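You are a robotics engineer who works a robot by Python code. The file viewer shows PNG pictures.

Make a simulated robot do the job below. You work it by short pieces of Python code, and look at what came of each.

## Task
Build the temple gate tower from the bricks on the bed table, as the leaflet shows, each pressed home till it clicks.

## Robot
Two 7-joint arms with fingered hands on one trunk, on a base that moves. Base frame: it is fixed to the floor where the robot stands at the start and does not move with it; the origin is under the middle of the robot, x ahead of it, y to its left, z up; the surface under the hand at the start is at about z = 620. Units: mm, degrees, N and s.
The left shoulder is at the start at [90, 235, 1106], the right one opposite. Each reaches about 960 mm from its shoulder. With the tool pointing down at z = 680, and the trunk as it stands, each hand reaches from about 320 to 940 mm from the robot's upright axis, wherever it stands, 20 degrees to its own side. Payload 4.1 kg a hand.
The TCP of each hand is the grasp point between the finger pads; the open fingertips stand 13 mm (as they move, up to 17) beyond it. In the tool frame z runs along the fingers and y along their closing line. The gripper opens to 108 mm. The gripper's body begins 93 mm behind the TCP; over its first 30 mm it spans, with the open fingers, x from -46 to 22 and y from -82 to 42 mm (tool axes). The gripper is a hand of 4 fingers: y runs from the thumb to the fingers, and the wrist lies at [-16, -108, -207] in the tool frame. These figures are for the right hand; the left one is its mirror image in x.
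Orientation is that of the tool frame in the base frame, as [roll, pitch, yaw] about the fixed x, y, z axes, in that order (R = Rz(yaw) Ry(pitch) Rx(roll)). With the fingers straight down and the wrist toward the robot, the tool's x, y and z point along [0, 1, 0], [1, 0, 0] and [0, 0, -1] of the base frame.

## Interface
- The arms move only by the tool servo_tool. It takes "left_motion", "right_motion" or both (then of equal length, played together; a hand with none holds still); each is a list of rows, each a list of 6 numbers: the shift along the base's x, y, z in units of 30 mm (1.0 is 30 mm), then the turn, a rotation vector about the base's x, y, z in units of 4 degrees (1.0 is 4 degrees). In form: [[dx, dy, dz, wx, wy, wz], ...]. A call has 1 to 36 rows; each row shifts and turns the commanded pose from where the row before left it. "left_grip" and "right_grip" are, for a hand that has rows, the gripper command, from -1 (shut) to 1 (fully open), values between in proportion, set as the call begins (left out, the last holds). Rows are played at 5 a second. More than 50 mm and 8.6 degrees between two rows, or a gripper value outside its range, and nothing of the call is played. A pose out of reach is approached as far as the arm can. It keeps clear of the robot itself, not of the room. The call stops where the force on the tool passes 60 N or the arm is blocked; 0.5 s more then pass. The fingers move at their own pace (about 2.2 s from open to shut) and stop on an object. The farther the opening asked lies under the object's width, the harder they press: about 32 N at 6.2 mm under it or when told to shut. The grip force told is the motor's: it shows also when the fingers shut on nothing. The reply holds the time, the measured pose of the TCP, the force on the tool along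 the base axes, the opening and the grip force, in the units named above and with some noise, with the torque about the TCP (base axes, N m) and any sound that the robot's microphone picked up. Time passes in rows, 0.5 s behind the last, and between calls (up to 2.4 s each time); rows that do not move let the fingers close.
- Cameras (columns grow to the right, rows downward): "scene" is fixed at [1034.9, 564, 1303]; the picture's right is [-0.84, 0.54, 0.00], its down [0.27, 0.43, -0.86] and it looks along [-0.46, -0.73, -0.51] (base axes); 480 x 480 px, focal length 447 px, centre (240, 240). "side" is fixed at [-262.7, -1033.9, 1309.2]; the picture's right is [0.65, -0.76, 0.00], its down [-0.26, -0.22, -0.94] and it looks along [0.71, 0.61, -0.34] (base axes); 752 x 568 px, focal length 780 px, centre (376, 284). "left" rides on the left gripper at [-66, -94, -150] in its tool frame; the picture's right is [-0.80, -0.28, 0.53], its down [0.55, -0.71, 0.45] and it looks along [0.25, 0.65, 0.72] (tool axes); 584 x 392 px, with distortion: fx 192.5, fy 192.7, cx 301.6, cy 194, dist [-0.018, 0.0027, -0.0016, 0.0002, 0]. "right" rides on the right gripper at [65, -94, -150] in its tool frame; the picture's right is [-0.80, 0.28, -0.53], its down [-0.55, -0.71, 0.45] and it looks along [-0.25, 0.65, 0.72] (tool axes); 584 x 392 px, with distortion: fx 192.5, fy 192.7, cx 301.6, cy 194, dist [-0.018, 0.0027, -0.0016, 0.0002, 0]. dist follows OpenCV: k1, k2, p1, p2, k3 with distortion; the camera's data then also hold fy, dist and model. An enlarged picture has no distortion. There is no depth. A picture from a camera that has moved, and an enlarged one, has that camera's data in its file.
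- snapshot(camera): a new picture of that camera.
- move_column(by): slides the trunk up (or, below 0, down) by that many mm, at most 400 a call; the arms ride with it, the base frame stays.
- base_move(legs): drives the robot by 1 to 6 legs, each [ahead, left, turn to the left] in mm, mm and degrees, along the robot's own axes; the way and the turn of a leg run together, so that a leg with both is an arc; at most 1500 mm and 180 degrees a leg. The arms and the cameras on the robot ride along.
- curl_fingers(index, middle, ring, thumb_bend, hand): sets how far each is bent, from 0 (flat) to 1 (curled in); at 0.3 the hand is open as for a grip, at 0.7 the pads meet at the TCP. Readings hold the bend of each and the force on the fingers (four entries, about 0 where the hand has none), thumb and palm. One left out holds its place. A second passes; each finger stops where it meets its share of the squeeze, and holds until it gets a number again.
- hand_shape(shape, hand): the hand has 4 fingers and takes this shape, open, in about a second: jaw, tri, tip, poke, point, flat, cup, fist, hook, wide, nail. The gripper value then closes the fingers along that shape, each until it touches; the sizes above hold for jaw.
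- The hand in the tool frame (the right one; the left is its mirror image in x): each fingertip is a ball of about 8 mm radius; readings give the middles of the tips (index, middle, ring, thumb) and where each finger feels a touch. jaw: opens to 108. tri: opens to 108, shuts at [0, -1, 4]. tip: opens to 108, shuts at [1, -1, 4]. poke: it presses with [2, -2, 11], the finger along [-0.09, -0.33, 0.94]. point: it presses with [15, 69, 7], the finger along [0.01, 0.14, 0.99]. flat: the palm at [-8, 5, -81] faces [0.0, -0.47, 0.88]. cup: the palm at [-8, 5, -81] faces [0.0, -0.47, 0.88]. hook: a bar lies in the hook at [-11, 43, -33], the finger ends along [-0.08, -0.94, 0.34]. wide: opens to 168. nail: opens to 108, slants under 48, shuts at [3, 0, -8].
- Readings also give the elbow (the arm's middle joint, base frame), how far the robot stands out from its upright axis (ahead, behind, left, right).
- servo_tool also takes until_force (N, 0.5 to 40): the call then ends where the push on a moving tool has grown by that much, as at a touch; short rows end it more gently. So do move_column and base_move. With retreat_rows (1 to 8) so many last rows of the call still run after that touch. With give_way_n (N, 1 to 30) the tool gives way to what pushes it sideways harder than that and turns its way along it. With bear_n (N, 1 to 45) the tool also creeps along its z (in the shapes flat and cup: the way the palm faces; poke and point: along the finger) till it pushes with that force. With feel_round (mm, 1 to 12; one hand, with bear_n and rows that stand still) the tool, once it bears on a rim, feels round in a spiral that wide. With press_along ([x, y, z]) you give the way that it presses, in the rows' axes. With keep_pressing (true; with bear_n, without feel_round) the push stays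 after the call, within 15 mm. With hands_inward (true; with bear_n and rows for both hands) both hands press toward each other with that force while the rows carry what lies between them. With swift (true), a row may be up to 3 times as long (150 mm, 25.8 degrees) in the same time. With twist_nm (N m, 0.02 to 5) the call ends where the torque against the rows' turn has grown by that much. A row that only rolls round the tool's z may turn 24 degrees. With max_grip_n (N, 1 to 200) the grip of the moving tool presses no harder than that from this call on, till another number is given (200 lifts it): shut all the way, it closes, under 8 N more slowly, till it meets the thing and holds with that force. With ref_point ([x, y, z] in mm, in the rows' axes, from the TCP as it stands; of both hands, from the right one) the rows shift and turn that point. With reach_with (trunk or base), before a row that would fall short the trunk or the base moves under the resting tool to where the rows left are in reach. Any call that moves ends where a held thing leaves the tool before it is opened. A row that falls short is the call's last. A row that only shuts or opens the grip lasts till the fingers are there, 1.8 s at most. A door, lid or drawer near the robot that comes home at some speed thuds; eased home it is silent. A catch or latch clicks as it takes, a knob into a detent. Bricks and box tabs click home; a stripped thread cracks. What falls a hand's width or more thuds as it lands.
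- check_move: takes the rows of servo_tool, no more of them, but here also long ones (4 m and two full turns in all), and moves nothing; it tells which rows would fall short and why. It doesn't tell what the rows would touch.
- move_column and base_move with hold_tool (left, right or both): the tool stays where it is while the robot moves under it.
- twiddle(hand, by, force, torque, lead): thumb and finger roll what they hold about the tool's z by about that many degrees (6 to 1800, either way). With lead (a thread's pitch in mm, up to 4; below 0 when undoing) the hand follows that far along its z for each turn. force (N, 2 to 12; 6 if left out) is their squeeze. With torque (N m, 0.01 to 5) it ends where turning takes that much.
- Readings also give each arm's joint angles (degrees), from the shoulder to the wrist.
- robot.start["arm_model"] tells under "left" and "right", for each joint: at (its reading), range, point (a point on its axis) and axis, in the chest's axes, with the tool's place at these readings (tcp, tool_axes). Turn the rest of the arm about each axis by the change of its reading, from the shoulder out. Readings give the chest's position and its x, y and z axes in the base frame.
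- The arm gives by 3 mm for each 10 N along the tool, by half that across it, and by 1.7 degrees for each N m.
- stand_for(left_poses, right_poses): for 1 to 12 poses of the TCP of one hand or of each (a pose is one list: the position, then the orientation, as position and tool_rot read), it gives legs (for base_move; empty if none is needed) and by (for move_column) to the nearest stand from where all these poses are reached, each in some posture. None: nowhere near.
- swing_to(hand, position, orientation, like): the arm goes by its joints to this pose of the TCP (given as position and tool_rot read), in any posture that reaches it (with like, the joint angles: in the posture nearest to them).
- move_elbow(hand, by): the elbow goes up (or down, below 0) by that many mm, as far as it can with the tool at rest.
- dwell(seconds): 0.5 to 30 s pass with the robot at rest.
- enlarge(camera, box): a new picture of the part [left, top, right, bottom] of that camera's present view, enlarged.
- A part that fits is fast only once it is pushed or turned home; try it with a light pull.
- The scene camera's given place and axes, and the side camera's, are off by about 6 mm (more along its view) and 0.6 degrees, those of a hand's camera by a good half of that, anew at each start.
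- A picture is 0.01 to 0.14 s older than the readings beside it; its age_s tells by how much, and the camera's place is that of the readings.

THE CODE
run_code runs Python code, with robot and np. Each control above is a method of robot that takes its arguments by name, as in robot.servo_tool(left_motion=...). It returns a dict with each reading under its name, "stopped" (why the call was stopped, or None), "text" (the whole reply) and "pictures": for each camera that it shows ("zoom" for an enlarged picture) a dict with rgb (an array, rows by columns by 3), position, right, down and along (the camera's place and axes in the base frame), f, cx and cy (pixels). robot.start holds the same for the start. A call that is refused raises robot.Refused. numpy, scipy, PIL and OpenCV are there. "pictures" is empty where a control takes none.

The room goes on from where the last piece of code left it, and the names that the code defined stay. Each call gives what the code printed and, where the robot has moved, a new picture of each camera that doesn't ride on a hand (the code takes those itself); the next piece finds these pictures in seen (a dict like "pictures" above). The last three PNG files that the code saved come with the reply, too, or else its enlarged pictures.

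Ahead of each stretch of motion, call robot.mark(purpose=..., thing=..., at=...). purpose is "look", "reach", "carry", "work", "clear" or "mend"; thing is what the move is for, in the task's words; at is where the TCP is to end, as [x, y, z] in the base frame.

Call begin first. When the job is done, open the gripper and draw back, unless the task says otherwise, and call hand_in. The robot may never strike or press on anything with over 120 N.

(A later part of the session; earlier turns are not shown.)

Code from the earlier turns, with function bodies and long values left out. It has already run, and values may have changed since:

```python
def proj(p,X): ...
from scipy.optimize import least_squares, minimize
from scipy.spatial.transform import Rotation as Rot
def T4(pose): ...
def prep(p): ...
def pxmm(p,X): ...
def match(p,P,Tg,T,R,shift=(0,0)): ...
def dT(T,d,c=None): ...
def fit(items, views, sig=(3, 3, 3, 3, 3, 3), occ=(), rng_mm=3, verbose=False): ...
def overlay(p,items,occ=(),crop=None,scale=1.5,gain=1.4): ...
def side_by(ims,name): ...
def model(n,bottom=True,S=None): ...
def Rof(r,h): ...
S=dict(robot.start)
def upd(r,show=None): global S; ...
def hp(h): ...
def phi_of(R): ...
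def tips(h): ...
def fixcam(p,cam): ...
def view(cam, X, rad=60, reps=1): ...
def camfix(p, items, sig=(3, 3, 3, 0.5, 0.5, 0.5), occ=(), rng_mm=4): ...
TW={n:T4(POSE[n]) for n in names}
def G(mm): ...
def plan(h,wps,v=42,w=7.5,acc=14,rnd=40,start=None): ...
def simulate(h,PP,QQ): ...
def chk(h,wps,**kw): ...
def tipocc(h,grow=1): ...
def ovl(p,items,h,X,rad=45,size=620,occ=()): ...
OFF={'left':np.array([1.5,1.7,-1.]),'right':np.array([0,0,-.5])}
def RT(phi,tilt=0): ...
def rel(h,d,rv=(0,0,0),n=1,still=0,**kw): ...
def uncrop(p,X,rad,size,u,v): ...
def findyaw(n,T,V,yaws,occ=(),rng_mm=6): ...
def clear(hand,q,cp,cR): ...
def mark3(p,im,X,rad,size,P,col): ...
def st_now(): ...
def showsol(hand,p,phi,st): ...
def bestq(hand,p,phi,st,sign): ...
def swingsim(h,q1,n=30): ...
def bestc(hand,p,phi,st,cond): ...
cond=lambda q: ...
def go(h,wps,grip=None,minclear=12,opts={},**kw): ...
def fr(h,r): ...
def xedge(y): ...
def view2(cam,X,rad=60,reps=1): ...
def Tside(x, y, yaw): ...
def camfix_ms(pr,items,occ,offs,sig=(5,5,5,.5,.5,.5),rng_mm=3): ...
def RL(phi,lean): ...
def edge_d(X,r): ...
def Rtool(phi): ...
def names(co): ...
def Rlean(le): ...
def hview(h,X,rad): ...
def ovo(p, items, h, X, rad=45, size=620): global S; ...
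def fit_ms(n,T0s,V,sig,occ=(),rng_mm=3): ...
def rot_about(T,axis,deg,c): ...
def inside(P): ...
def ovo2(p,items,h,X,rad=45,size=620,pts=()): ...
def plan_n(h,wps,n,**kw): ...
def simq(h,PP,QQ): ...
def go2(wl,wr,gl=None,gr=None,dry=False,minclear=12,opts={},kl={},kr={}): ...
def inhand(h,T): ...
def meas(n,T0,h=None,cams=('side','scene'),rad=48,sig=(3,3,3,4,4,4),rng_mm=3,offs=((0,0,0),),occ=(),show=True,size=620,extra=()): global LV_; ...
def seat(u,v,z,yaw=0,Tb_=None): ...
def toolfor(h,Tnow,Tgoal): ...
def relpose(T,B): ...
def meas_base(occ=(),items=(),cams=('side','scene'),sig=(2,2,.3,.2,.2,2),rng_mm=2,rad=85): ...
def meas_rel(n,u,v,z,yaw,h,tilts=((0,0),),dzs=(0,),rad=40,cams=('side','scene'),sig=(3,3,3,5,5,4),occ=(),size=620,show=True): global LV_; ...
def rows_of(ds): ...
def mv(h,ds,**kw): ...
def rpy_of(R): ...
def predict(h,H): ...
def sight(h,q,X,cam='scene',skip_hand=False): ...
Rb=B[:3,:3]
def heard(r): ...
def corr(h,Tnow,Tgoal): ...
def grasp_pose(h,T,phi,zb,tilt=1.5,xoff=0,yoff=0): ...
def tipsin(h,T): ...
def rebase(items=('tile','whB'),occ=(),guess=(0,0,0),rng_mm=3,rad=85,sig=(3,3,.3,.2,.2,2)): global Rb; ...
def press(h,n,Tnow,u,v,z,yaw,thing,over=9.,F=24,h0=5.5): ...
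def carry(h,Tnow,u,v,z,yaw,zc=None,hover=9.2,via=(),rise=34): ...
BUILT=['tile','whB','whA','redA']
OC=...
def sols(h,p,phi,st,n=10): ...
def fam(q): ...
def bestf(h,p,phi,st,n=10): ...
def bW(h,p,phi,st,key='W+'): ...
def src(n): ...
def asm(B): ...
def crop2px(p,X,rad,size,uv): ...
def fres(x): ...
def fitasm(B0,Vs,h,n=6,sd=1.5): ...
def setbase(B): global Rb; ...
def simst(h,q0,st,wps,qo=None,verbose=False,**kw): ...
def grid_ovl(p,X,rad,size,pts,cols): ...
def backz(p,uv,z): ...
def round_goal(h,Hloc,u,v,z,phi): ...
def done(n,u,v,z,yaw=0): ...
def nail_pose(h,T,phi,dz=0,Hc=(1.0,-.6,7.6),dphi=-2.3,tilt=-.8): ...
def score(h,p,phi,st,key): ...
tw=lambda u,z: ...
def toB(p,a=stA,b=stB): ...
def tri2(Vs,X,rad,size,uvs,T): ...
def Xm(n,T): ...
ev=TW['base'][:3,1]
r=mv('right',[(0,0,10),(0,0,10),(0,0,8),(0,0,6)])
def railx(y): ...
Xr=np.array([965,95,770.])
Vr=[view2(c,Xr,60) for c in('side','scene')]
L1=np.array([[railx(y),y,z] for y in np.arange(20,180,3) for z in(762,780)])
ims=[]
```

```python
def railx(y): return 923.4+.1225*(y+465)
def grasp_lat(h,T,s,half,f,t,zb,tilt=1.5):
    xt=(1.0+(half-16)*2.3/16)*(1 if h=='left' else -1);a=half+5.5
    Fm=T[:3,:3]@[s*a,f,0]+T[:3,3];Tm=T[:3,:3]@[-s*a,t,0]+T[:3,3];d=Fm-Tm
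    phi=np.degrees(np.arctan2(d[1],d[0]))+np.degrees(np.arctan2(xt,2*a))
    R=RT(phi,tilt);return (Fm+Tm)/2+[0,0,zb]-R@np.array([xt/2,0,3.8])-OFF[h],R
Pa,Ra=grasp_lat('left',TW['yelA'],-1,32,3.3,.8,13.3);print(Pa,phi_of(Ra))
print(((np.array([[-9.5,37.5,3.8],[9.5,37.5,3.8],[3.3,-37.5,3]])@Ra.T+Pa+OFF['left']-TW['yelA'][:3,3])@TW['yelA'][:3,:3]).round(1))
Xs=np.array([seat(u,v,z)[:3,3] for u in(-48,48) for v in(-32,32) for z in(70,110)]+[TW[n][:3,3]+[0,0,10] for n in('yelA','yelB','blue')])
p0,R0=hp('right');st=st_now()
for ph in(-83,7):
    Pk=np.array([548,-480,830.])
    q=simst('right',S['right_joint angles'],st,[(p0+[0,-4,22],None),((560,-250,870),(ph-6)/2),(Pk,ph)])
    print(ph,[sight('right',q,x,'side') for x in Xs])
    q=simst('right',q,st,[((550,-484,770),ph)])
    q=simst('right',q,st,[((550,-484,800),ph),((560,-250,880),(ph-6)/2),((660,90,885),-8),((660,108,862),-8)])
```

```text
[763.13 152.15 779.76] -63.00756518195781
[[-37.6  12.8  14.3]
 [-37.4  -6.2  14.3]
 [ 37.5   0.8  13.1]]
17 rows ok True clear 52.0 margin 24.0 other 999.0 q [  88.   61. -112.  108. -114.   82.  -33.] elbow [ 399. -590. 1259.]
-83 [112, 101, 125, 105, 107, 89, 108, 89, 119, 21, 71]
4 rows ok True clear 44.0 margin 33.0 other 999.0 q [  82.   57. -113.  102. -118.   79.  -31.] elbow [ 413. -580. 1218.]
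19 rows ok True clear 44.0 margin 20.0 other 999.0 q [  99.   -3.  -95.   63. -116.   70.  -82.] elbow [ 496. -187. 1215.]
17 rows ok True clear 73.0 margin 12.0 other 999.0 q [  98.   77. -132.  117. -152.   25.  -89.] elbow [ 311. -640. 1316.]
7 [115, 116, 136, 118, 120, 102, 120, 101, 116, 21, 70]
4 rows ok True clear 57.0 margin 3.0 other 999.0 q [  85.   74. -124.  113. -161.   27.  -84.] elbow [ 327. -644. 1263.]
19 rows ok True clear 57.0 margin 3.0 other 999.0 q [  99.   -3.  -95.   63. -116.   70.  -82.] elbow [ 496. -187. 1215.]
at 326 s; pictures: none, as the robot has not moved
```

```python
p0,R0=hp('right')
wr=[(p0+[0,-4,24],None),((560,-250,868),-45),((548,-480,826),-83)]
wl=[(Pa+[-12,22,85],Ra),(Pa+[0,0,45],Ra),(Pa+[0,0,3],Ra)]
robot.mark(purpose='reach',thing='yellow slope',at=[float(a) for a in Pa])
r=go2(wl,wr,gl=80,gr=54,opts=dict(max_grip_n=200));fr('left',r)
U=meas('yelA',TW['yelA'],'left',rad=58,sig=(2,2,.1,.1,.1,2),size=750,occ=OC())
```

```text
17 rows [('left', 84, True, 31, [35.0, 55.0, -39.0, 93.0, 81.0, -55.0, -28.0]), ('right', 51, True, 23, [87.0, 61.0, -112.0, 107.0, -115.0, 82.0, -33.0])] other 124
t 330.9 left p [764.0, 150.5, 783.7] rot [178.5, 0.0, 27.0] F [-0.1, 0.2, -0.1] gap 79.9 gf 0.0 | stop: None | left joints allow a turn about the tool's z of: [150.0, -230.0] right joints allow a turn about the tool's z of: [250.0, -140.0]
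t 330.9 right p [548.4, -480.1, 825.2] rot [180.0, 0.0, 7.2] F [-0.3, 0.1, 0.0] gap 53.6 gf 0.2 | stop: None | left joints allow a turn about the tool's z of: [150.0, -230.0] right joints allow a turn about the tool's z of: [250.0, -140.0]
   err [-0.9  1.7 -0.9] [-0.4  0.1  0.8] [34.7, 55.4, -38.4, 94.2, 80.7, -55.3, -27.3] [87.9, 61.8, -111.5, 108.9, -114.8, 83.2, -32.5]
   tips [[-9.2, 47.1, 5.4], [8.8, 47.3, 3.6], [26.9, -7.8, -60.1], [5.5, -46.3, 3.3]] ff [0.1, 0.0, 0.0, 0.0, 0.0, 0.0] touch None M [-0.01, 0.01, 0.0] bend [0.41, 0.41, 0.95, 0.41]
   yelA at [768.08 155.03 762.09] rpy [  0.    0.  116.3] inl 0.74 n 403
   tips in part [[-49.1, 12.3, 16.8], [-49.1, -5.7, 18.6], [44.5, -1.3, 16.5]]
at 331 s; pictures: scene, side, a.png
```

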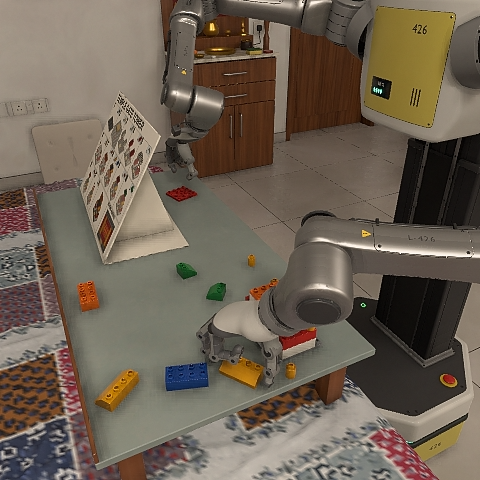

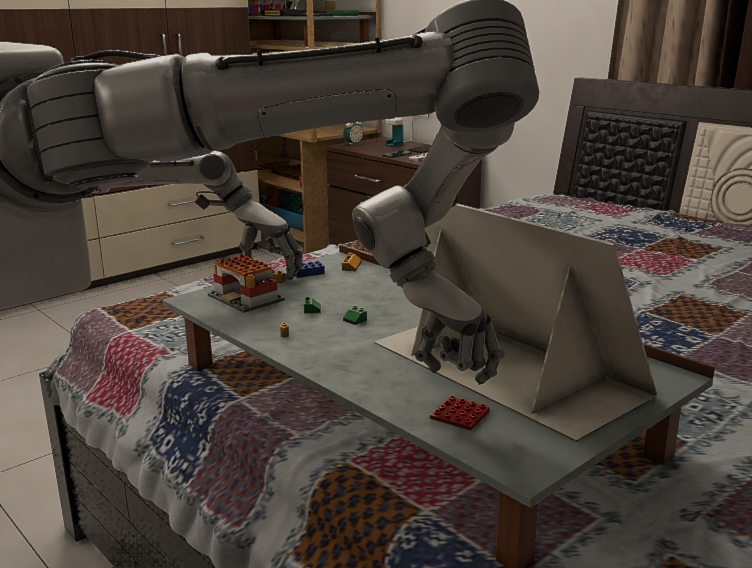

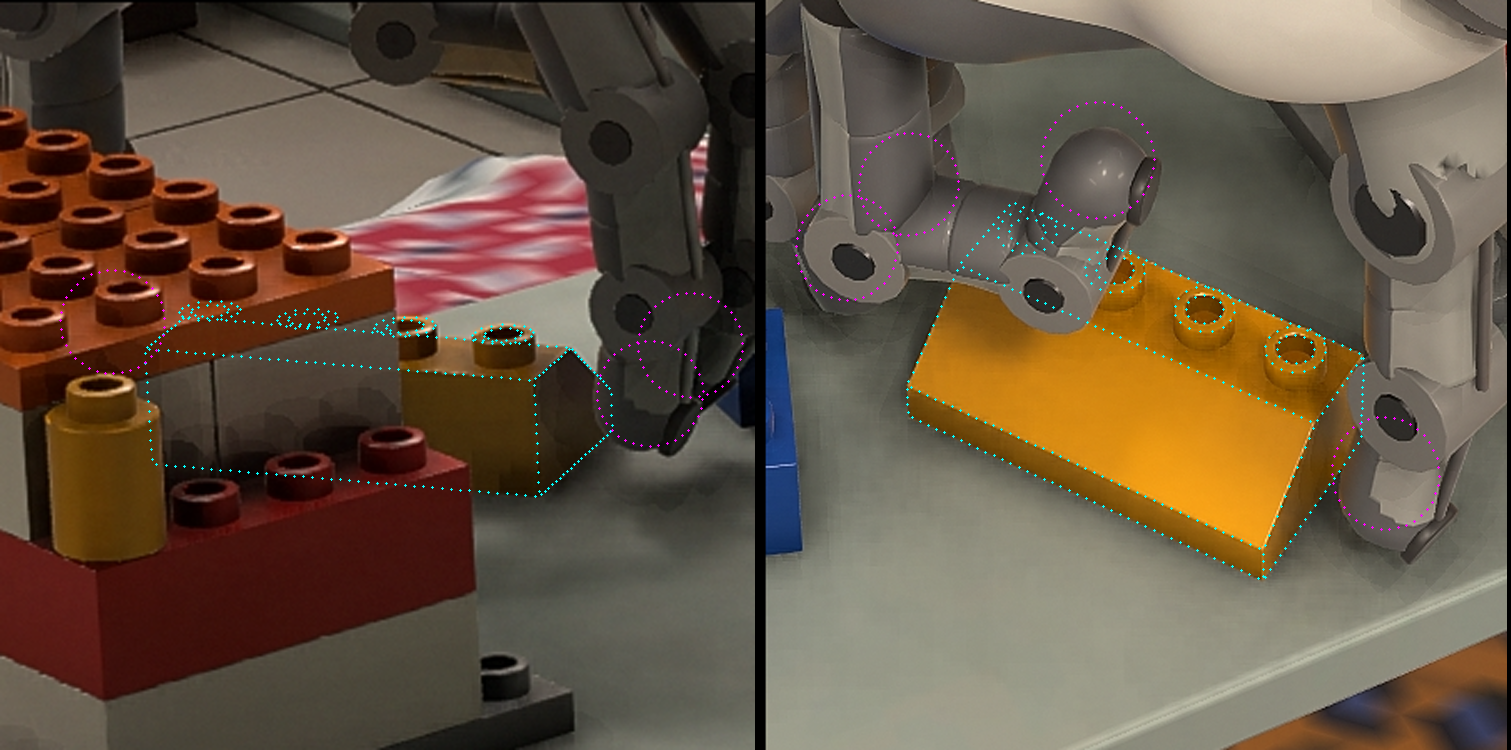

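```python
Ty=TW['yelA'];d=Ty[:3,:3]@np.array([1.2,2.3,-2.4])
r=mv('left',[tuple(d),(0,0,0)],left_grip=G(52),max_grip_n=200);fr('left',r)
U=meas('yelA',Ty,'left',rad=58,sig=(2,2,.5,1,1,3),size=750,occ=OC())
```

```text
t 331.8 left p [758.8, 151.0, 780.2] rot [178.5, 0.0, 27.0] F [0.1, -0.7, 0.0] gap 60.9 gf 32.2 | stop: None | left joints allow a turn about the tool's z of: [150.0, -240.0]
   tips [[-8.8, 36.9, 4.4], [9.0, 37.2, 3.9], [27.2, -7.3, -60.5], [4.3, -39.4, 3.0]] ff [2.1, 2.5, 0.0, 0.0, 4.6, 0.1] touch [[-9.4, 31.2, 4.5], [8.5, 30.5, 3.8], None, [3.6, -32.0, 3.4]] M [0.02, 0.0, -0.03] bend [0.48, 0.48, 0.95, 0.47]
   yelA at [767.51 156.31 762.15] rpy [  0.   -0.  116.5] inl 0.70 n 321
   tips in part [[-37.5, 16.6, 14.0], [-37.6, -1.2, 14.6], [38.9, 4.2, 13.4]]
at 332 s; pictures: scene, side, a.png
```

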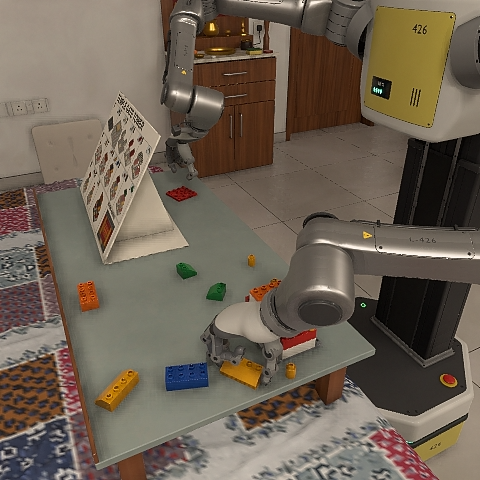

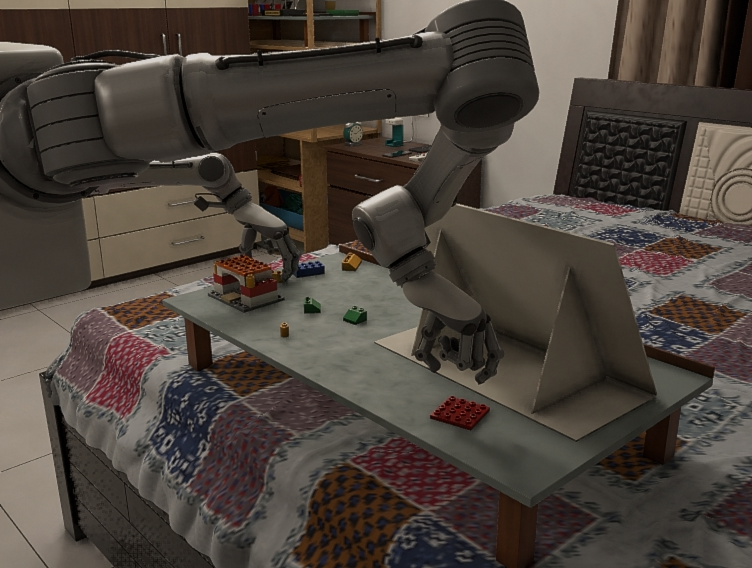

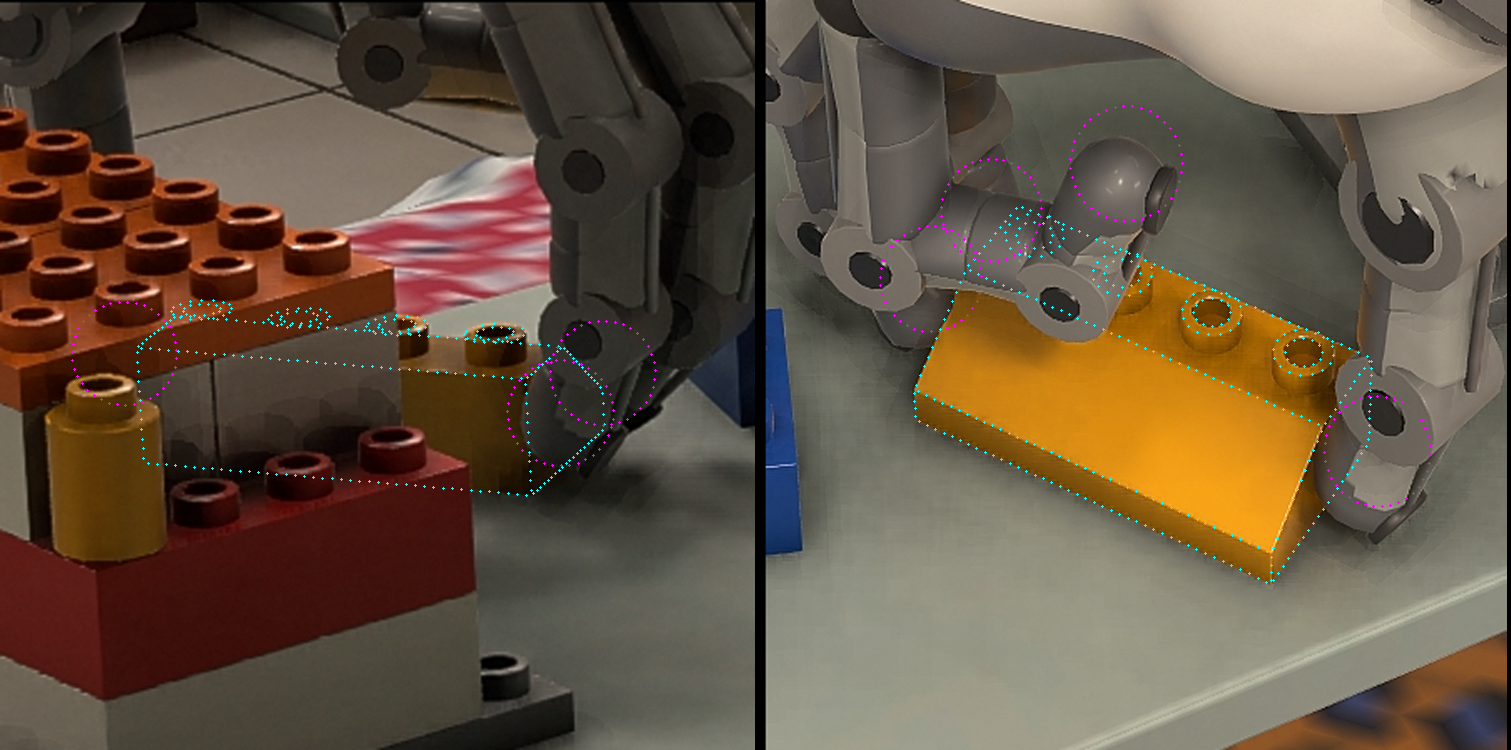

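```python
TA=U.copy();TA[2,3]=762.05
wps,Pg=carry('left',TA,32,0,70.4,90);print([w[0].round() for w in wps])
robot.mark(purpose='carry',thing='yellow slope',at=[float(a) for a in Pg])
r=go('left',wps);fr('left',r)
U=meas_rel('yelA',32,0,70.4+9.2,90,'left',rad=52,occ=OC(),dzs=(0,-2,2),size=700)
```

```text
[array([759., 151., 814.]), array([735., 146., 890.]), array([664., 132., 886.]), array([664., 132., 860.])]
t 334.7 left p [663.9, 131.7, 862.1] rot [178.2, 0.0, 84.6] F [-1.6, -0.9, 5.2] gap 53.0 gf 6.5 | stop: None | left joints allow a turn about the tool's z of: [250.0, -40.0]
   err [-0.39  0.64 -2.3 ] q [23.1, 55.3, -36.2, 131.4, 25.8, -84.1, 61.2] clear 151 sim 80
   tips [[-11.2, 35.9, 5.3], [9.6, 28.5, 2.7], [26.9, -5.3, -70.0], [3.1, -36.6, 2.5]] ff [6.8, 3.3, 0.1, 0.0, 8.7, 0.0] touch [[-9.6, 31.7, 3.9], [6.0, 27.6, 12.4], None, [1.6, -30.7, 3.2]] M [0.06, -0.07, 0.0] bend [0.48, 0.55, 1.0, 0.51]
   yelA off seat (u,v,z,rx,ry,rz) [ 1.54 -2.06 -1.67  0.84  0.9  -0.3 ] inl 0.33 n 305
at 335 s; pictures: scene, side, a.png
```

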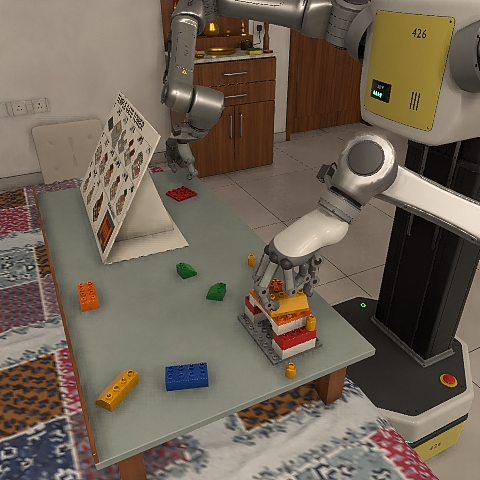

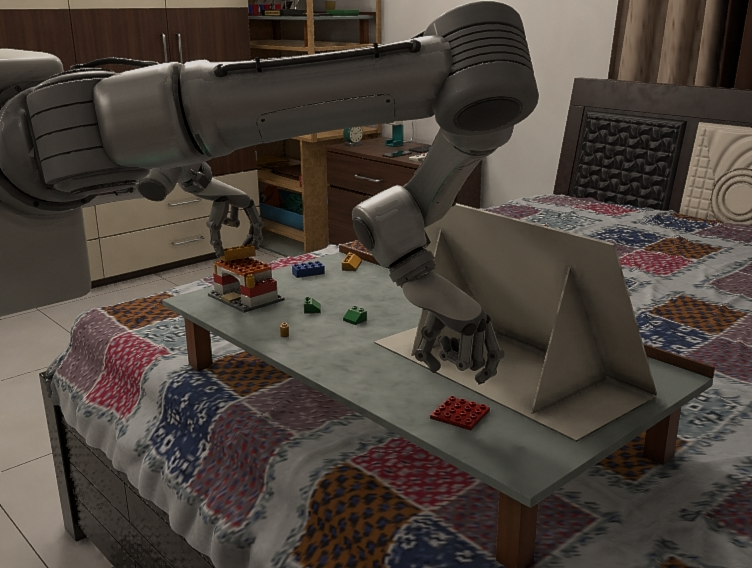

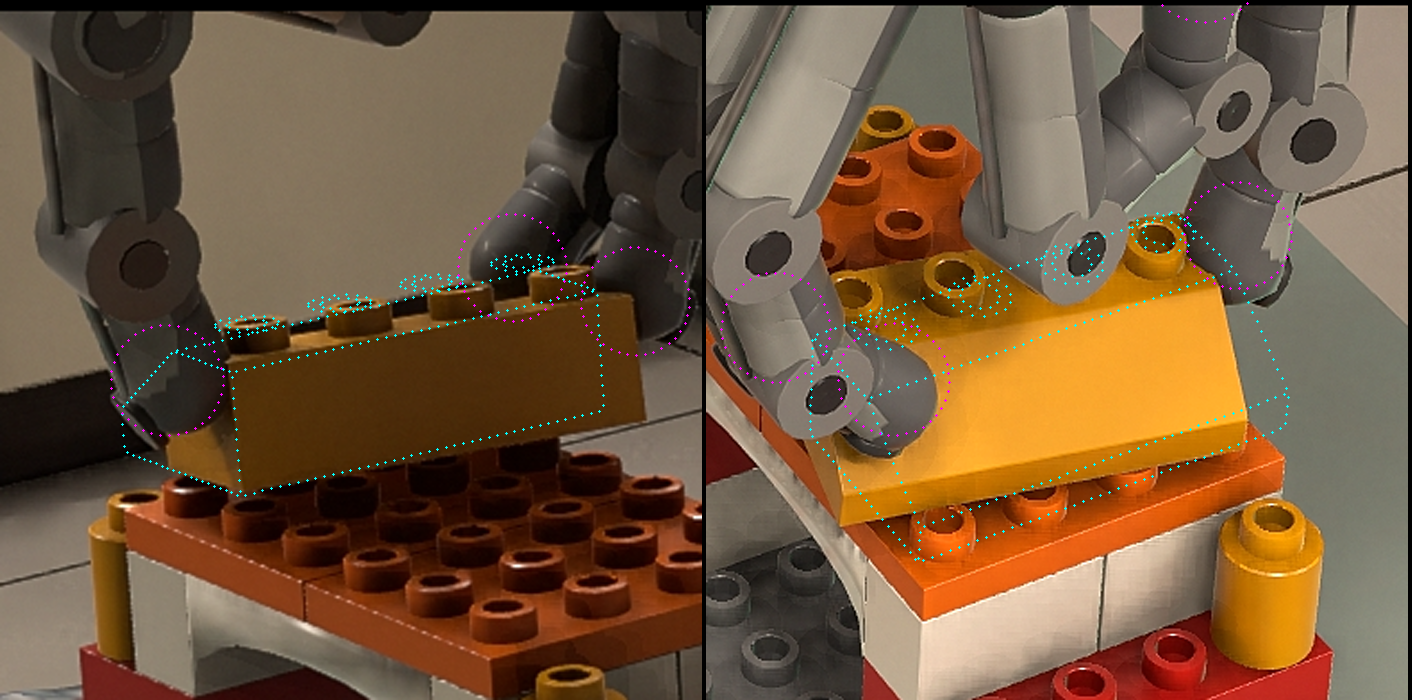

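```python
Tg=seat(32,0,70.4+9.2,90);X=Tg[:3,3]+[0,0,10]
Vs=[view2(c,X,55) for c in('side','scene')]
def fit_pts(T0,Vs_,X_,rad,size,obs):
    def f(x):
        T_=dT(T0,x,T0[:3,3]);o=[]
        for i,L,uv in obs: o+=list((proj(Vs_[i],T_[:3,:3]@np.array(L,float)+T_[:3,3])[0]-crop2px(Vs_[i],X_,rad,size,uv))/pxmm(Vs_[i],X_))
        return np.array(o)
    s=least_squares(f,np.zeros(6));print('  res',s.fun.round(1));return dT(T0,s.x,T0[:3,3])
Xq=Tg[:3,3]+[0,0,19.2*.6]
T1=fit_pts(Tg,LV_,Xq,52,700,[(0,(32,16,0),(243,492)),(0,(-32,16,0),(647,419)),(0,(-32,16,19.2),(633,297)),(0,(32,16,19.2),(231,360)),(1,(-32,-16,0),(842-706,527)),(1,(32,-16,0),(1243-706,446)),(1,(32,0,19.2),(1217-706,280))])
Ts,d,info=fit([('yelA',T1)],Vs,sig=(3,3,3,4,4,4),occ=OC()+tipocc('left'));U=Ts[0];print(d.round(1),info)
print(relpose(U,seat(32,0,70.4,90)),'(part axes)');print(relpose(U@T4([0,0,0,-90]),seat(32,0,70.4)),'(u,v,z)')
tipsin('left',U)
cs=np.array([[a,b,0] for a in(-32,32) for b in(-16,16)])@U[:3,:3].T+U[:3,3];print(((cs-TW['base'][:3,3])@Rb).round(1))
side_by([ovo(p,[('yelA',U)],'left',X,52,700) for p in Vs],'a.png')
```

```text
res [ 0.1 -0.1  0.3  0.3  0.4 -0.4 -0.3  0.3 -0.2  0.2  0.4 -0.2  0.3 -0.1]
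[-0.1 -0.1 -0.2 -1.3 -0.2 -0.7] {'n': 444, 'med': 0.13104307042375046, 'inl': 0.5897920604914934}
[ -4.38   6.     6.82   8.64   0.13 -11.59] (part axes)
[ -6.    -4.38   6.82  -0.13   8.64 -11.61] (u,v,z)
   tips in part [[-34.7, 9.4, 16.8], [-23.1, -8.8, 21.9], [39.2, 10.8, 17.3]]
[[ 35.1 -38.9  74.9]
 [  4.1 -32.5  79.7]
 [ 47.9  23.8  74.7]
 [ 16.9  30.2  79.5]]
at 335 s; pictures: a.png
```

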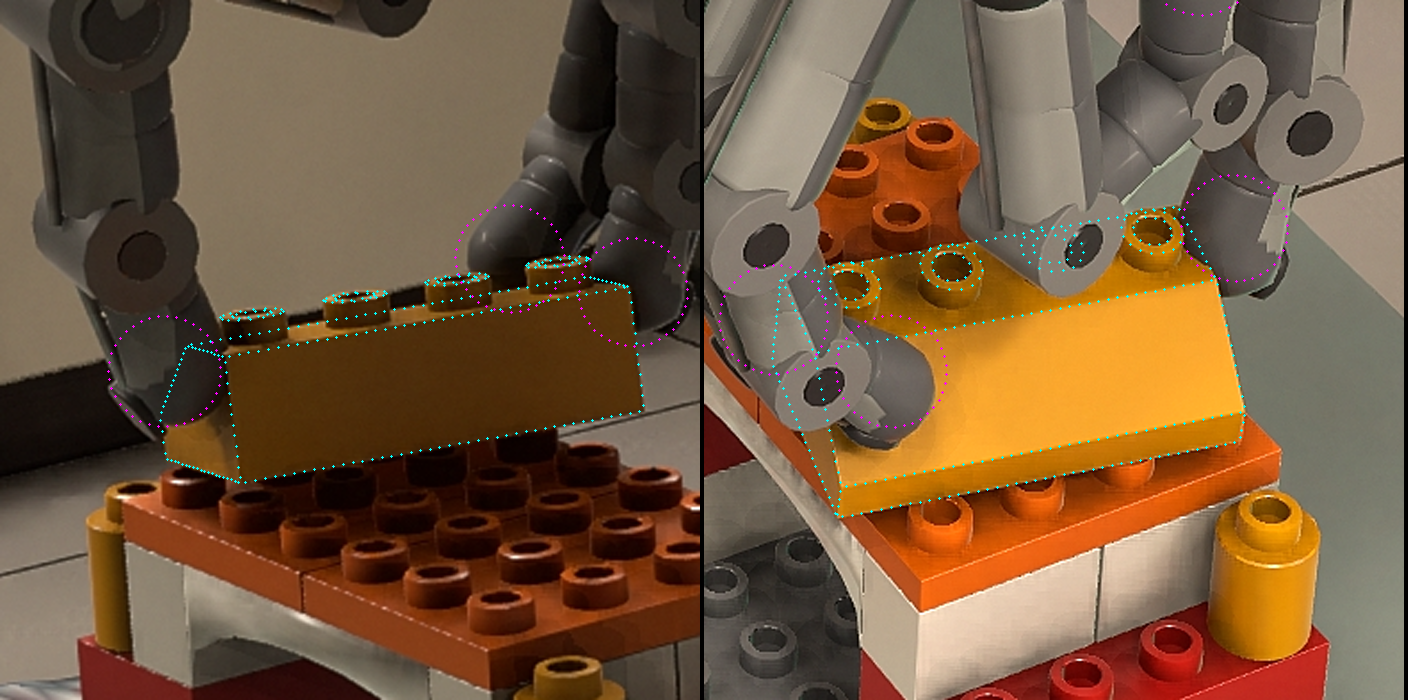

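```python
Pg,Rg=toolfor('left',U,seat(32,0,70.4+8.5,90));p0,R0=hp('left');print(Pg-p0,rpy_of(Rg))
robot.mark(purpose='mend',thing='yellow slope (turned in the grip)',at=[float(a) for a in Pg])
r=go('left',[(p0+[0,0,5],None),(Pg+[0,0,2.5],Rg)],v=6,w=4,acc=4,rnd=3);fr('left',r)
U=meas_rel('yelA',32,0,70.4+8.5,90,'left',rad=52,occ=OC(),dzs=(0,-2,2),tilts=((0,0),(0,5),(0,10)),size=700)
tipsin('left',U)
```

```text
[-3.47  2.42  0.93] [176.4984953561413, -8.467998373898913, 96.32148747913847]
t 336.4 left p [661.5, 134.3, 864.1] rot [176.7, -8.7, 96.2] F [1.0, 0.6, -0.1] gap 52.9 gf 4.7 | stop: None | left joints allow a turn about the tool's z of: [260.0, -20.0]
   err [-1.07 -0.18  1.43] q [28.1, 50.0, -43.3, 130.9, 15.6, -101.4, 68.5] clear 152 sim 147
   tips [[-8.9, 37.7, 4.0], [9.1, 30.0, 3.6], [26.9, -5.3, -70.0], [3.1, -36.6, 2.5]] ff [5.2, 0.4, 0.0, 0.0, 5.2, 0.0] touch [[-8.7, 32.0, 4.1], [5.0, 27.5, 13.1], None, [2.1, -29.7, 3.1]] M [-0.01, 0.0, -0.02] bend [0.48, 0.54, 1.0, 0.51]
   yelA off seat (u,v,z,rx,ry,rz) [-1.55 -0.92 -1.39  0.13  6.24  0.31] inl 0.70 n 466
   tips in part [[-36.0, 7.6, 20.2], [-24.8, -7.8, 24.5], [39.2, 10.7, 18.7]]
at 336 s; pictures: scene, side, a.png
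```

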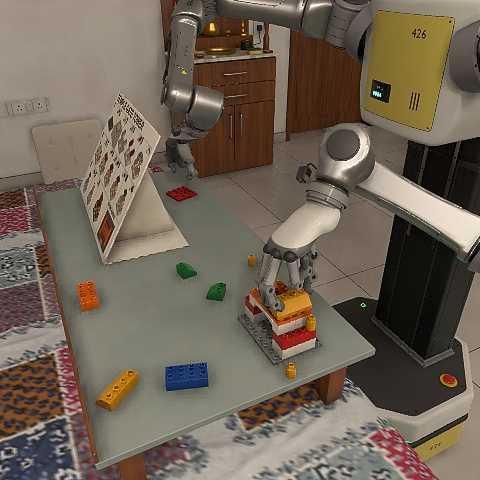

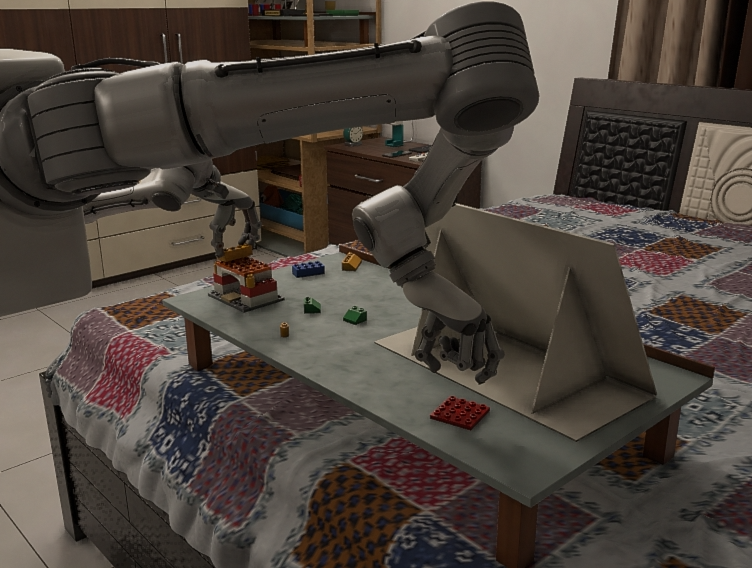

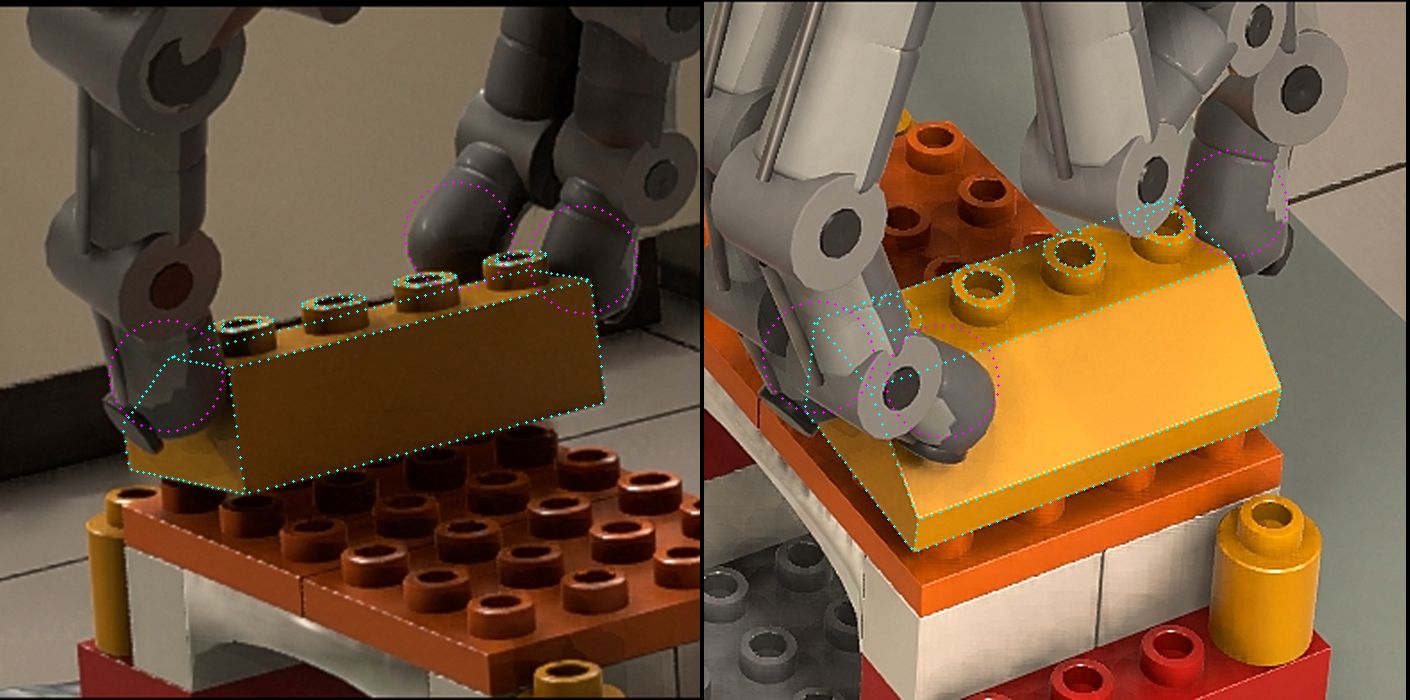

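```python
eu,ev=Rb[:,0],Rb[:,1]
robot.mark(purpose='work',thing='yellow slope',at=[float(a) for a in hp('left')[0]-[0,0,6]])
r=mv('left',[tuple(.5*eu+.9*ev+[0,0,-1]),(0,0,-2),(0,0,-2),(0,0,-1.5),(0,0,-1.5)],until_force=7);fr('left',r)
U=meas_rel('yelA',32,0,70.4,90,'left',rad=52,occ=OC(),dzs=(3.3,5),tilts=((0,0),(0,4)),size=700)
tipsin('left',U)
```

```text
t 338.3 left p [659.4, 136.7, 860.2] rot [176.5, -8.9, 96.3] F [0.3, -0.6, -0.1] gap 53.2 gf 6.4 | stop: stopped in row 5 (left hand): the force on the tool changed by as much as was asked; the commanded pose now lies on the row's line, as far along as the tool got | left joints allow a turn about the tool's z of: [260.0, -20.0] stopped in row 5 (left hand): the force on the tool changed by as much as was asked; the commanded pose now lies on the row's line, as far along as the tool got
   tips [[-8.9, 37.7, 4.0], [10.0, 30.3, 4.3], [26.9, -5.3, -70.0], [3.1, -36.6, 2.5]] ff [6.4, 1.2, 0.0, 0.0, 6.3, 0.1] touch [[-8.4, 31.7, 4.2], [4.8, 27.6, 12.2], None, [2.5, -31.1, 3.3]] M [0.05, 0.04, -0.04] bend [0.48, 0.54, 1.0, 0.5]
   yelA off seat (u,v,z,rx,ry,rz) [-0.07 -0.26  3.47  0.27  2.57  0.18] inl 0.70 n 474
   tips in part [[-34.3, 5.5, 20.6], [-23.2, -11.2, 23.5], [40.9, 8.9, 18.9]]
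at 338 s; pictures: scene, side, a.png
```

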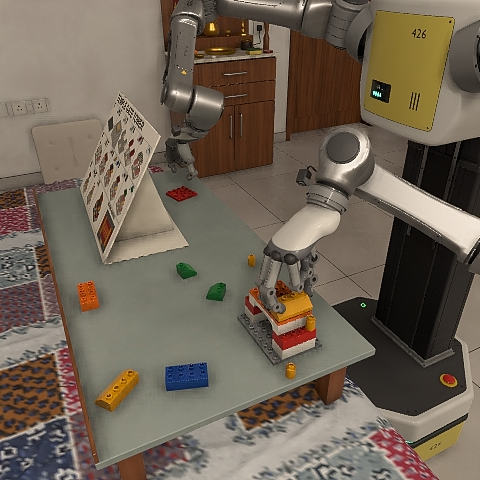

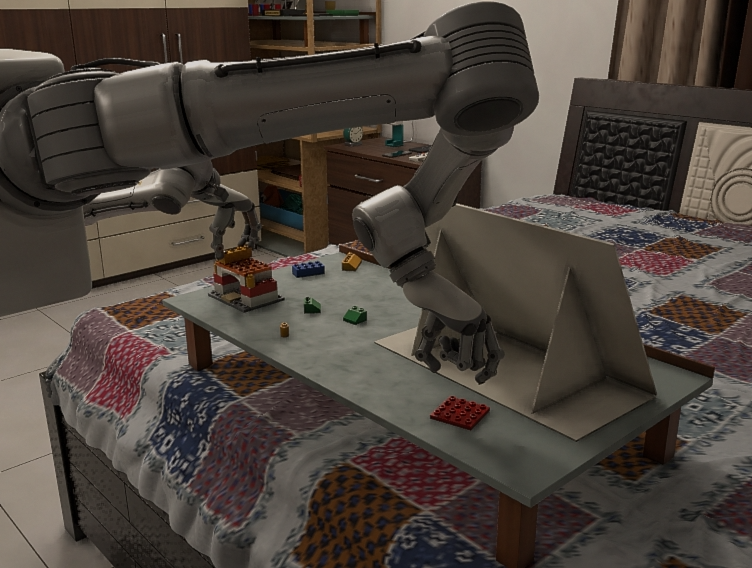

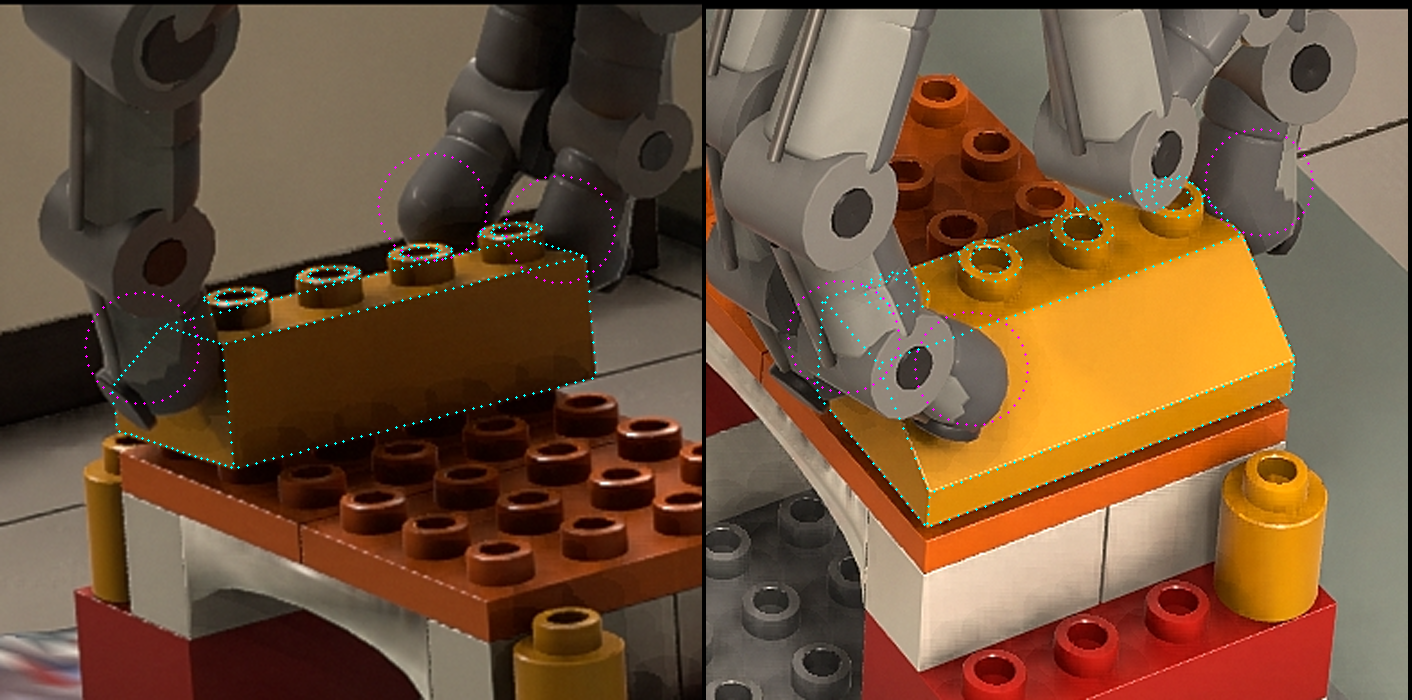

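```python
Tr=seat(32,0,70.4+3.3,90)
Pg,Rg=grasp_lat('left',Tr,-1,32,1.2,0.3,9.5);p0,R0=hp('left')
c_=np.r_[Pg-p0,np.degrees(Rot.from_matrix(Rg@R0.T).as_rotvec())];print(c_)
robot.mark(purpose='mend',thing='yellow slope (grip anew to press it)',at=[float(a) for a in Pg])
r=mv('left',[(0,0,.5),(0,0,0),(0,0,0),c_*.2,c_*.3,c_*.3,c_*.2],left_grip=G(80));fr('left',r)
U=meas_rel('yelA',32,0,70.4,90,'left',rad=56,occ=OC(),dzs=(3.3,),size=750)
tipsin('left',U)
```

```text
[  4.26   1.41 -10.55  -8.95   1.83 -10.25]
t 341.2 left p [663.7, 138.3, 848.9] rot [178.7, 0.2, 86.0] F [-0.3, 0.2, 1.3] gap 81.2 gf 0.1 | stop: None | left joints allow a turn about the tool's z of: [250.0, -40.0]
   tips [[-8.7, 48.0, 3.5], [9.2, 46.9, 4.0], [27.5, -6.7, -59.8], [5.9, -48.4, 3.0]] ff [0.0, 0.0, 0.0, 0.0, 0.1, 0.0] touch None M [-0.01, -0.02, 0.02] bend [0.4, 0.41, 0.95, 0.39]
   yelA off seat (u,v,z,rx,ry,rz) [ 0.1  -0.32  3.54  0.19  2.4   0.11] inl 0.60 n 507
   tips in part [[-47.9, 9.9, 9.7], [-46.3, -8.0, 9.8], [48.9, -1.7, 8.1]]
at 341 s; pictures: scene, side, a.png
```

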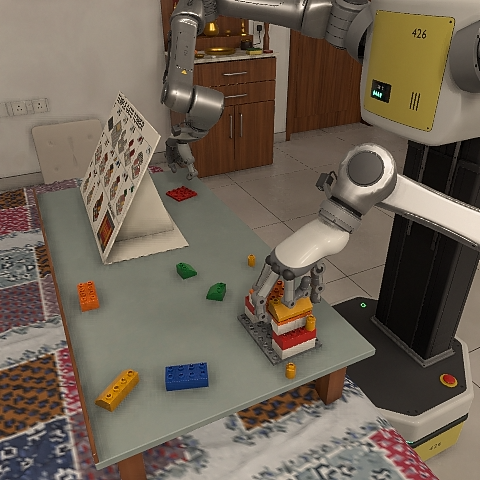

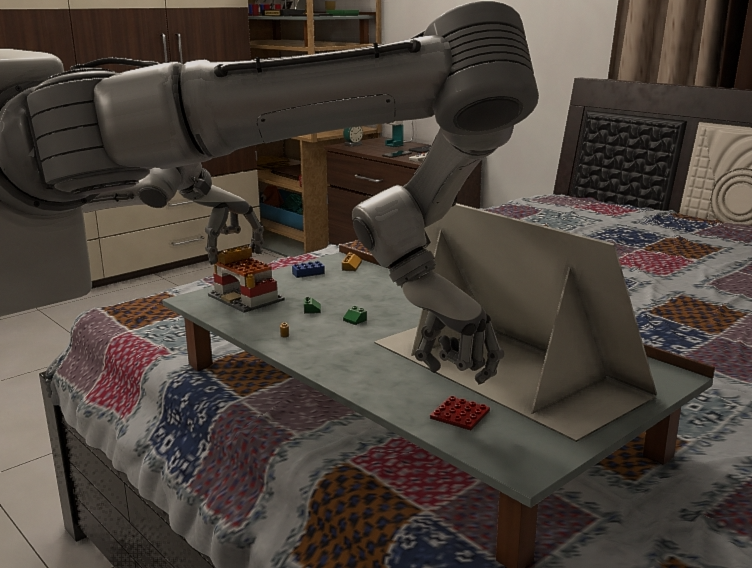

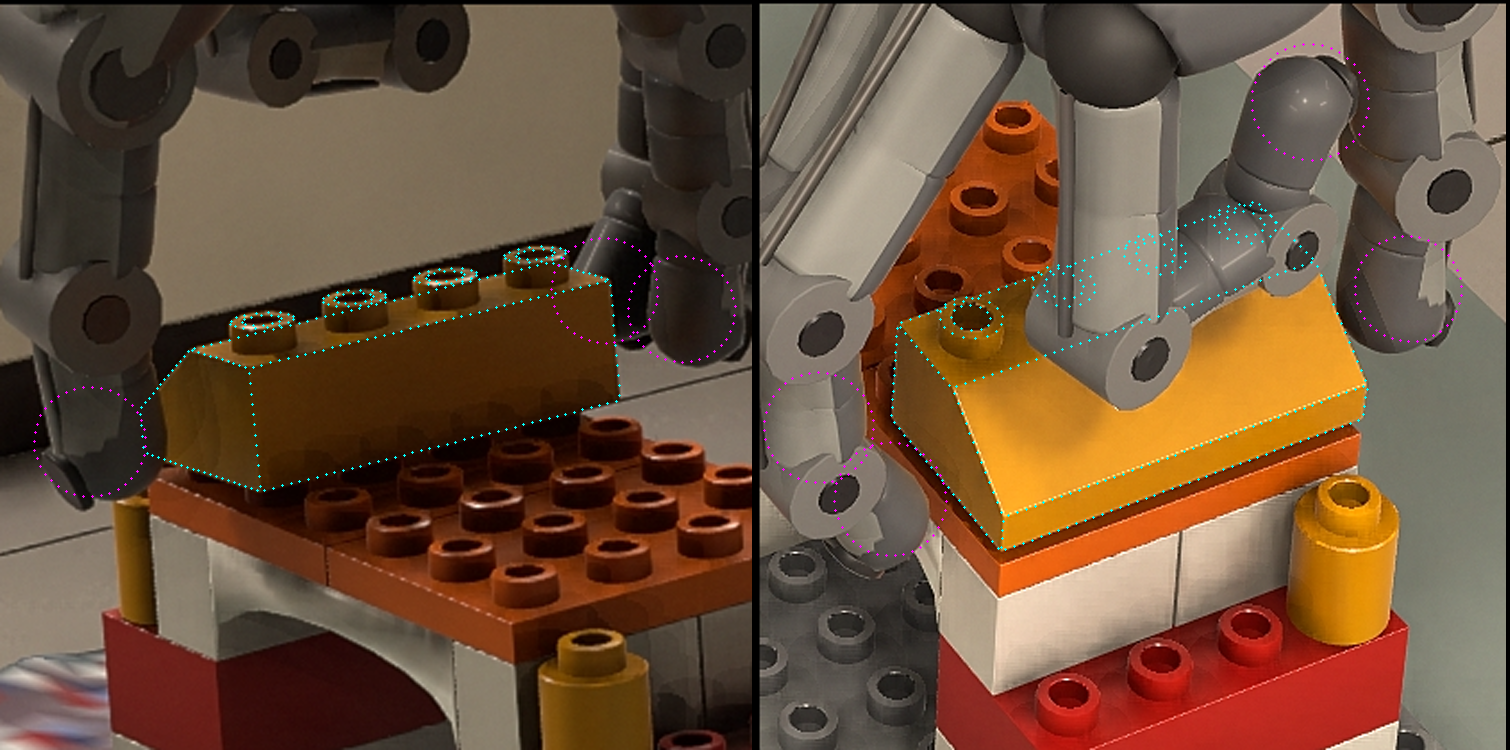

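```python
r=mv('left',[tuple(1.5*ev-1.0*eu+[0,0,-.7]),(0,0,0),(0,0,0)],left_grip=G(51));fr('left',r)
U=meas_rel('yelA',32,0,70.4,90,'left',rad=56,occ=OC(),dzs=(3.3,),size=750)
tipsin('left',U)
```

```text
t 342.2 left p [663.1, 137.4, 847.8] rot [178.7, 0.2, 86.0] F [-0.1, -0.4, 0.8] gap 58.8 gf 31.8 | stop: None | left joints allow a turn about the tool's z of: [250.0, -40.0]
   tips [[-8.9, 35.8, 4.1], [9.9, 36.6, 4.0], [26.9, -7.3, -60.7], [3.8, -39.4, 3.1]] ff [5.0, 5.3, 0.0, 0.0, 10.4, 0.0] touch [[-9.1, 31.0, 4.4], [10.2, 31.3, 3.9], None, [3.8, -33.0, 3.2]] M [0.0, 0.01, -0.04] bend [0.49, 0.49, 0.96, 0.48]
   yelA off seat (u,v,z,rx,ry,rz) [-0.52 -0.95  3.57  0.16  2.3  -0.13] inl 0.57 n 426
   tips in part [[-34.7, 10.6, 7.6], [-34.8, -8.2, 8.4], [40.9, 0.6, 7.0]]
at 342 s; pictures: scene, side, a.png
```

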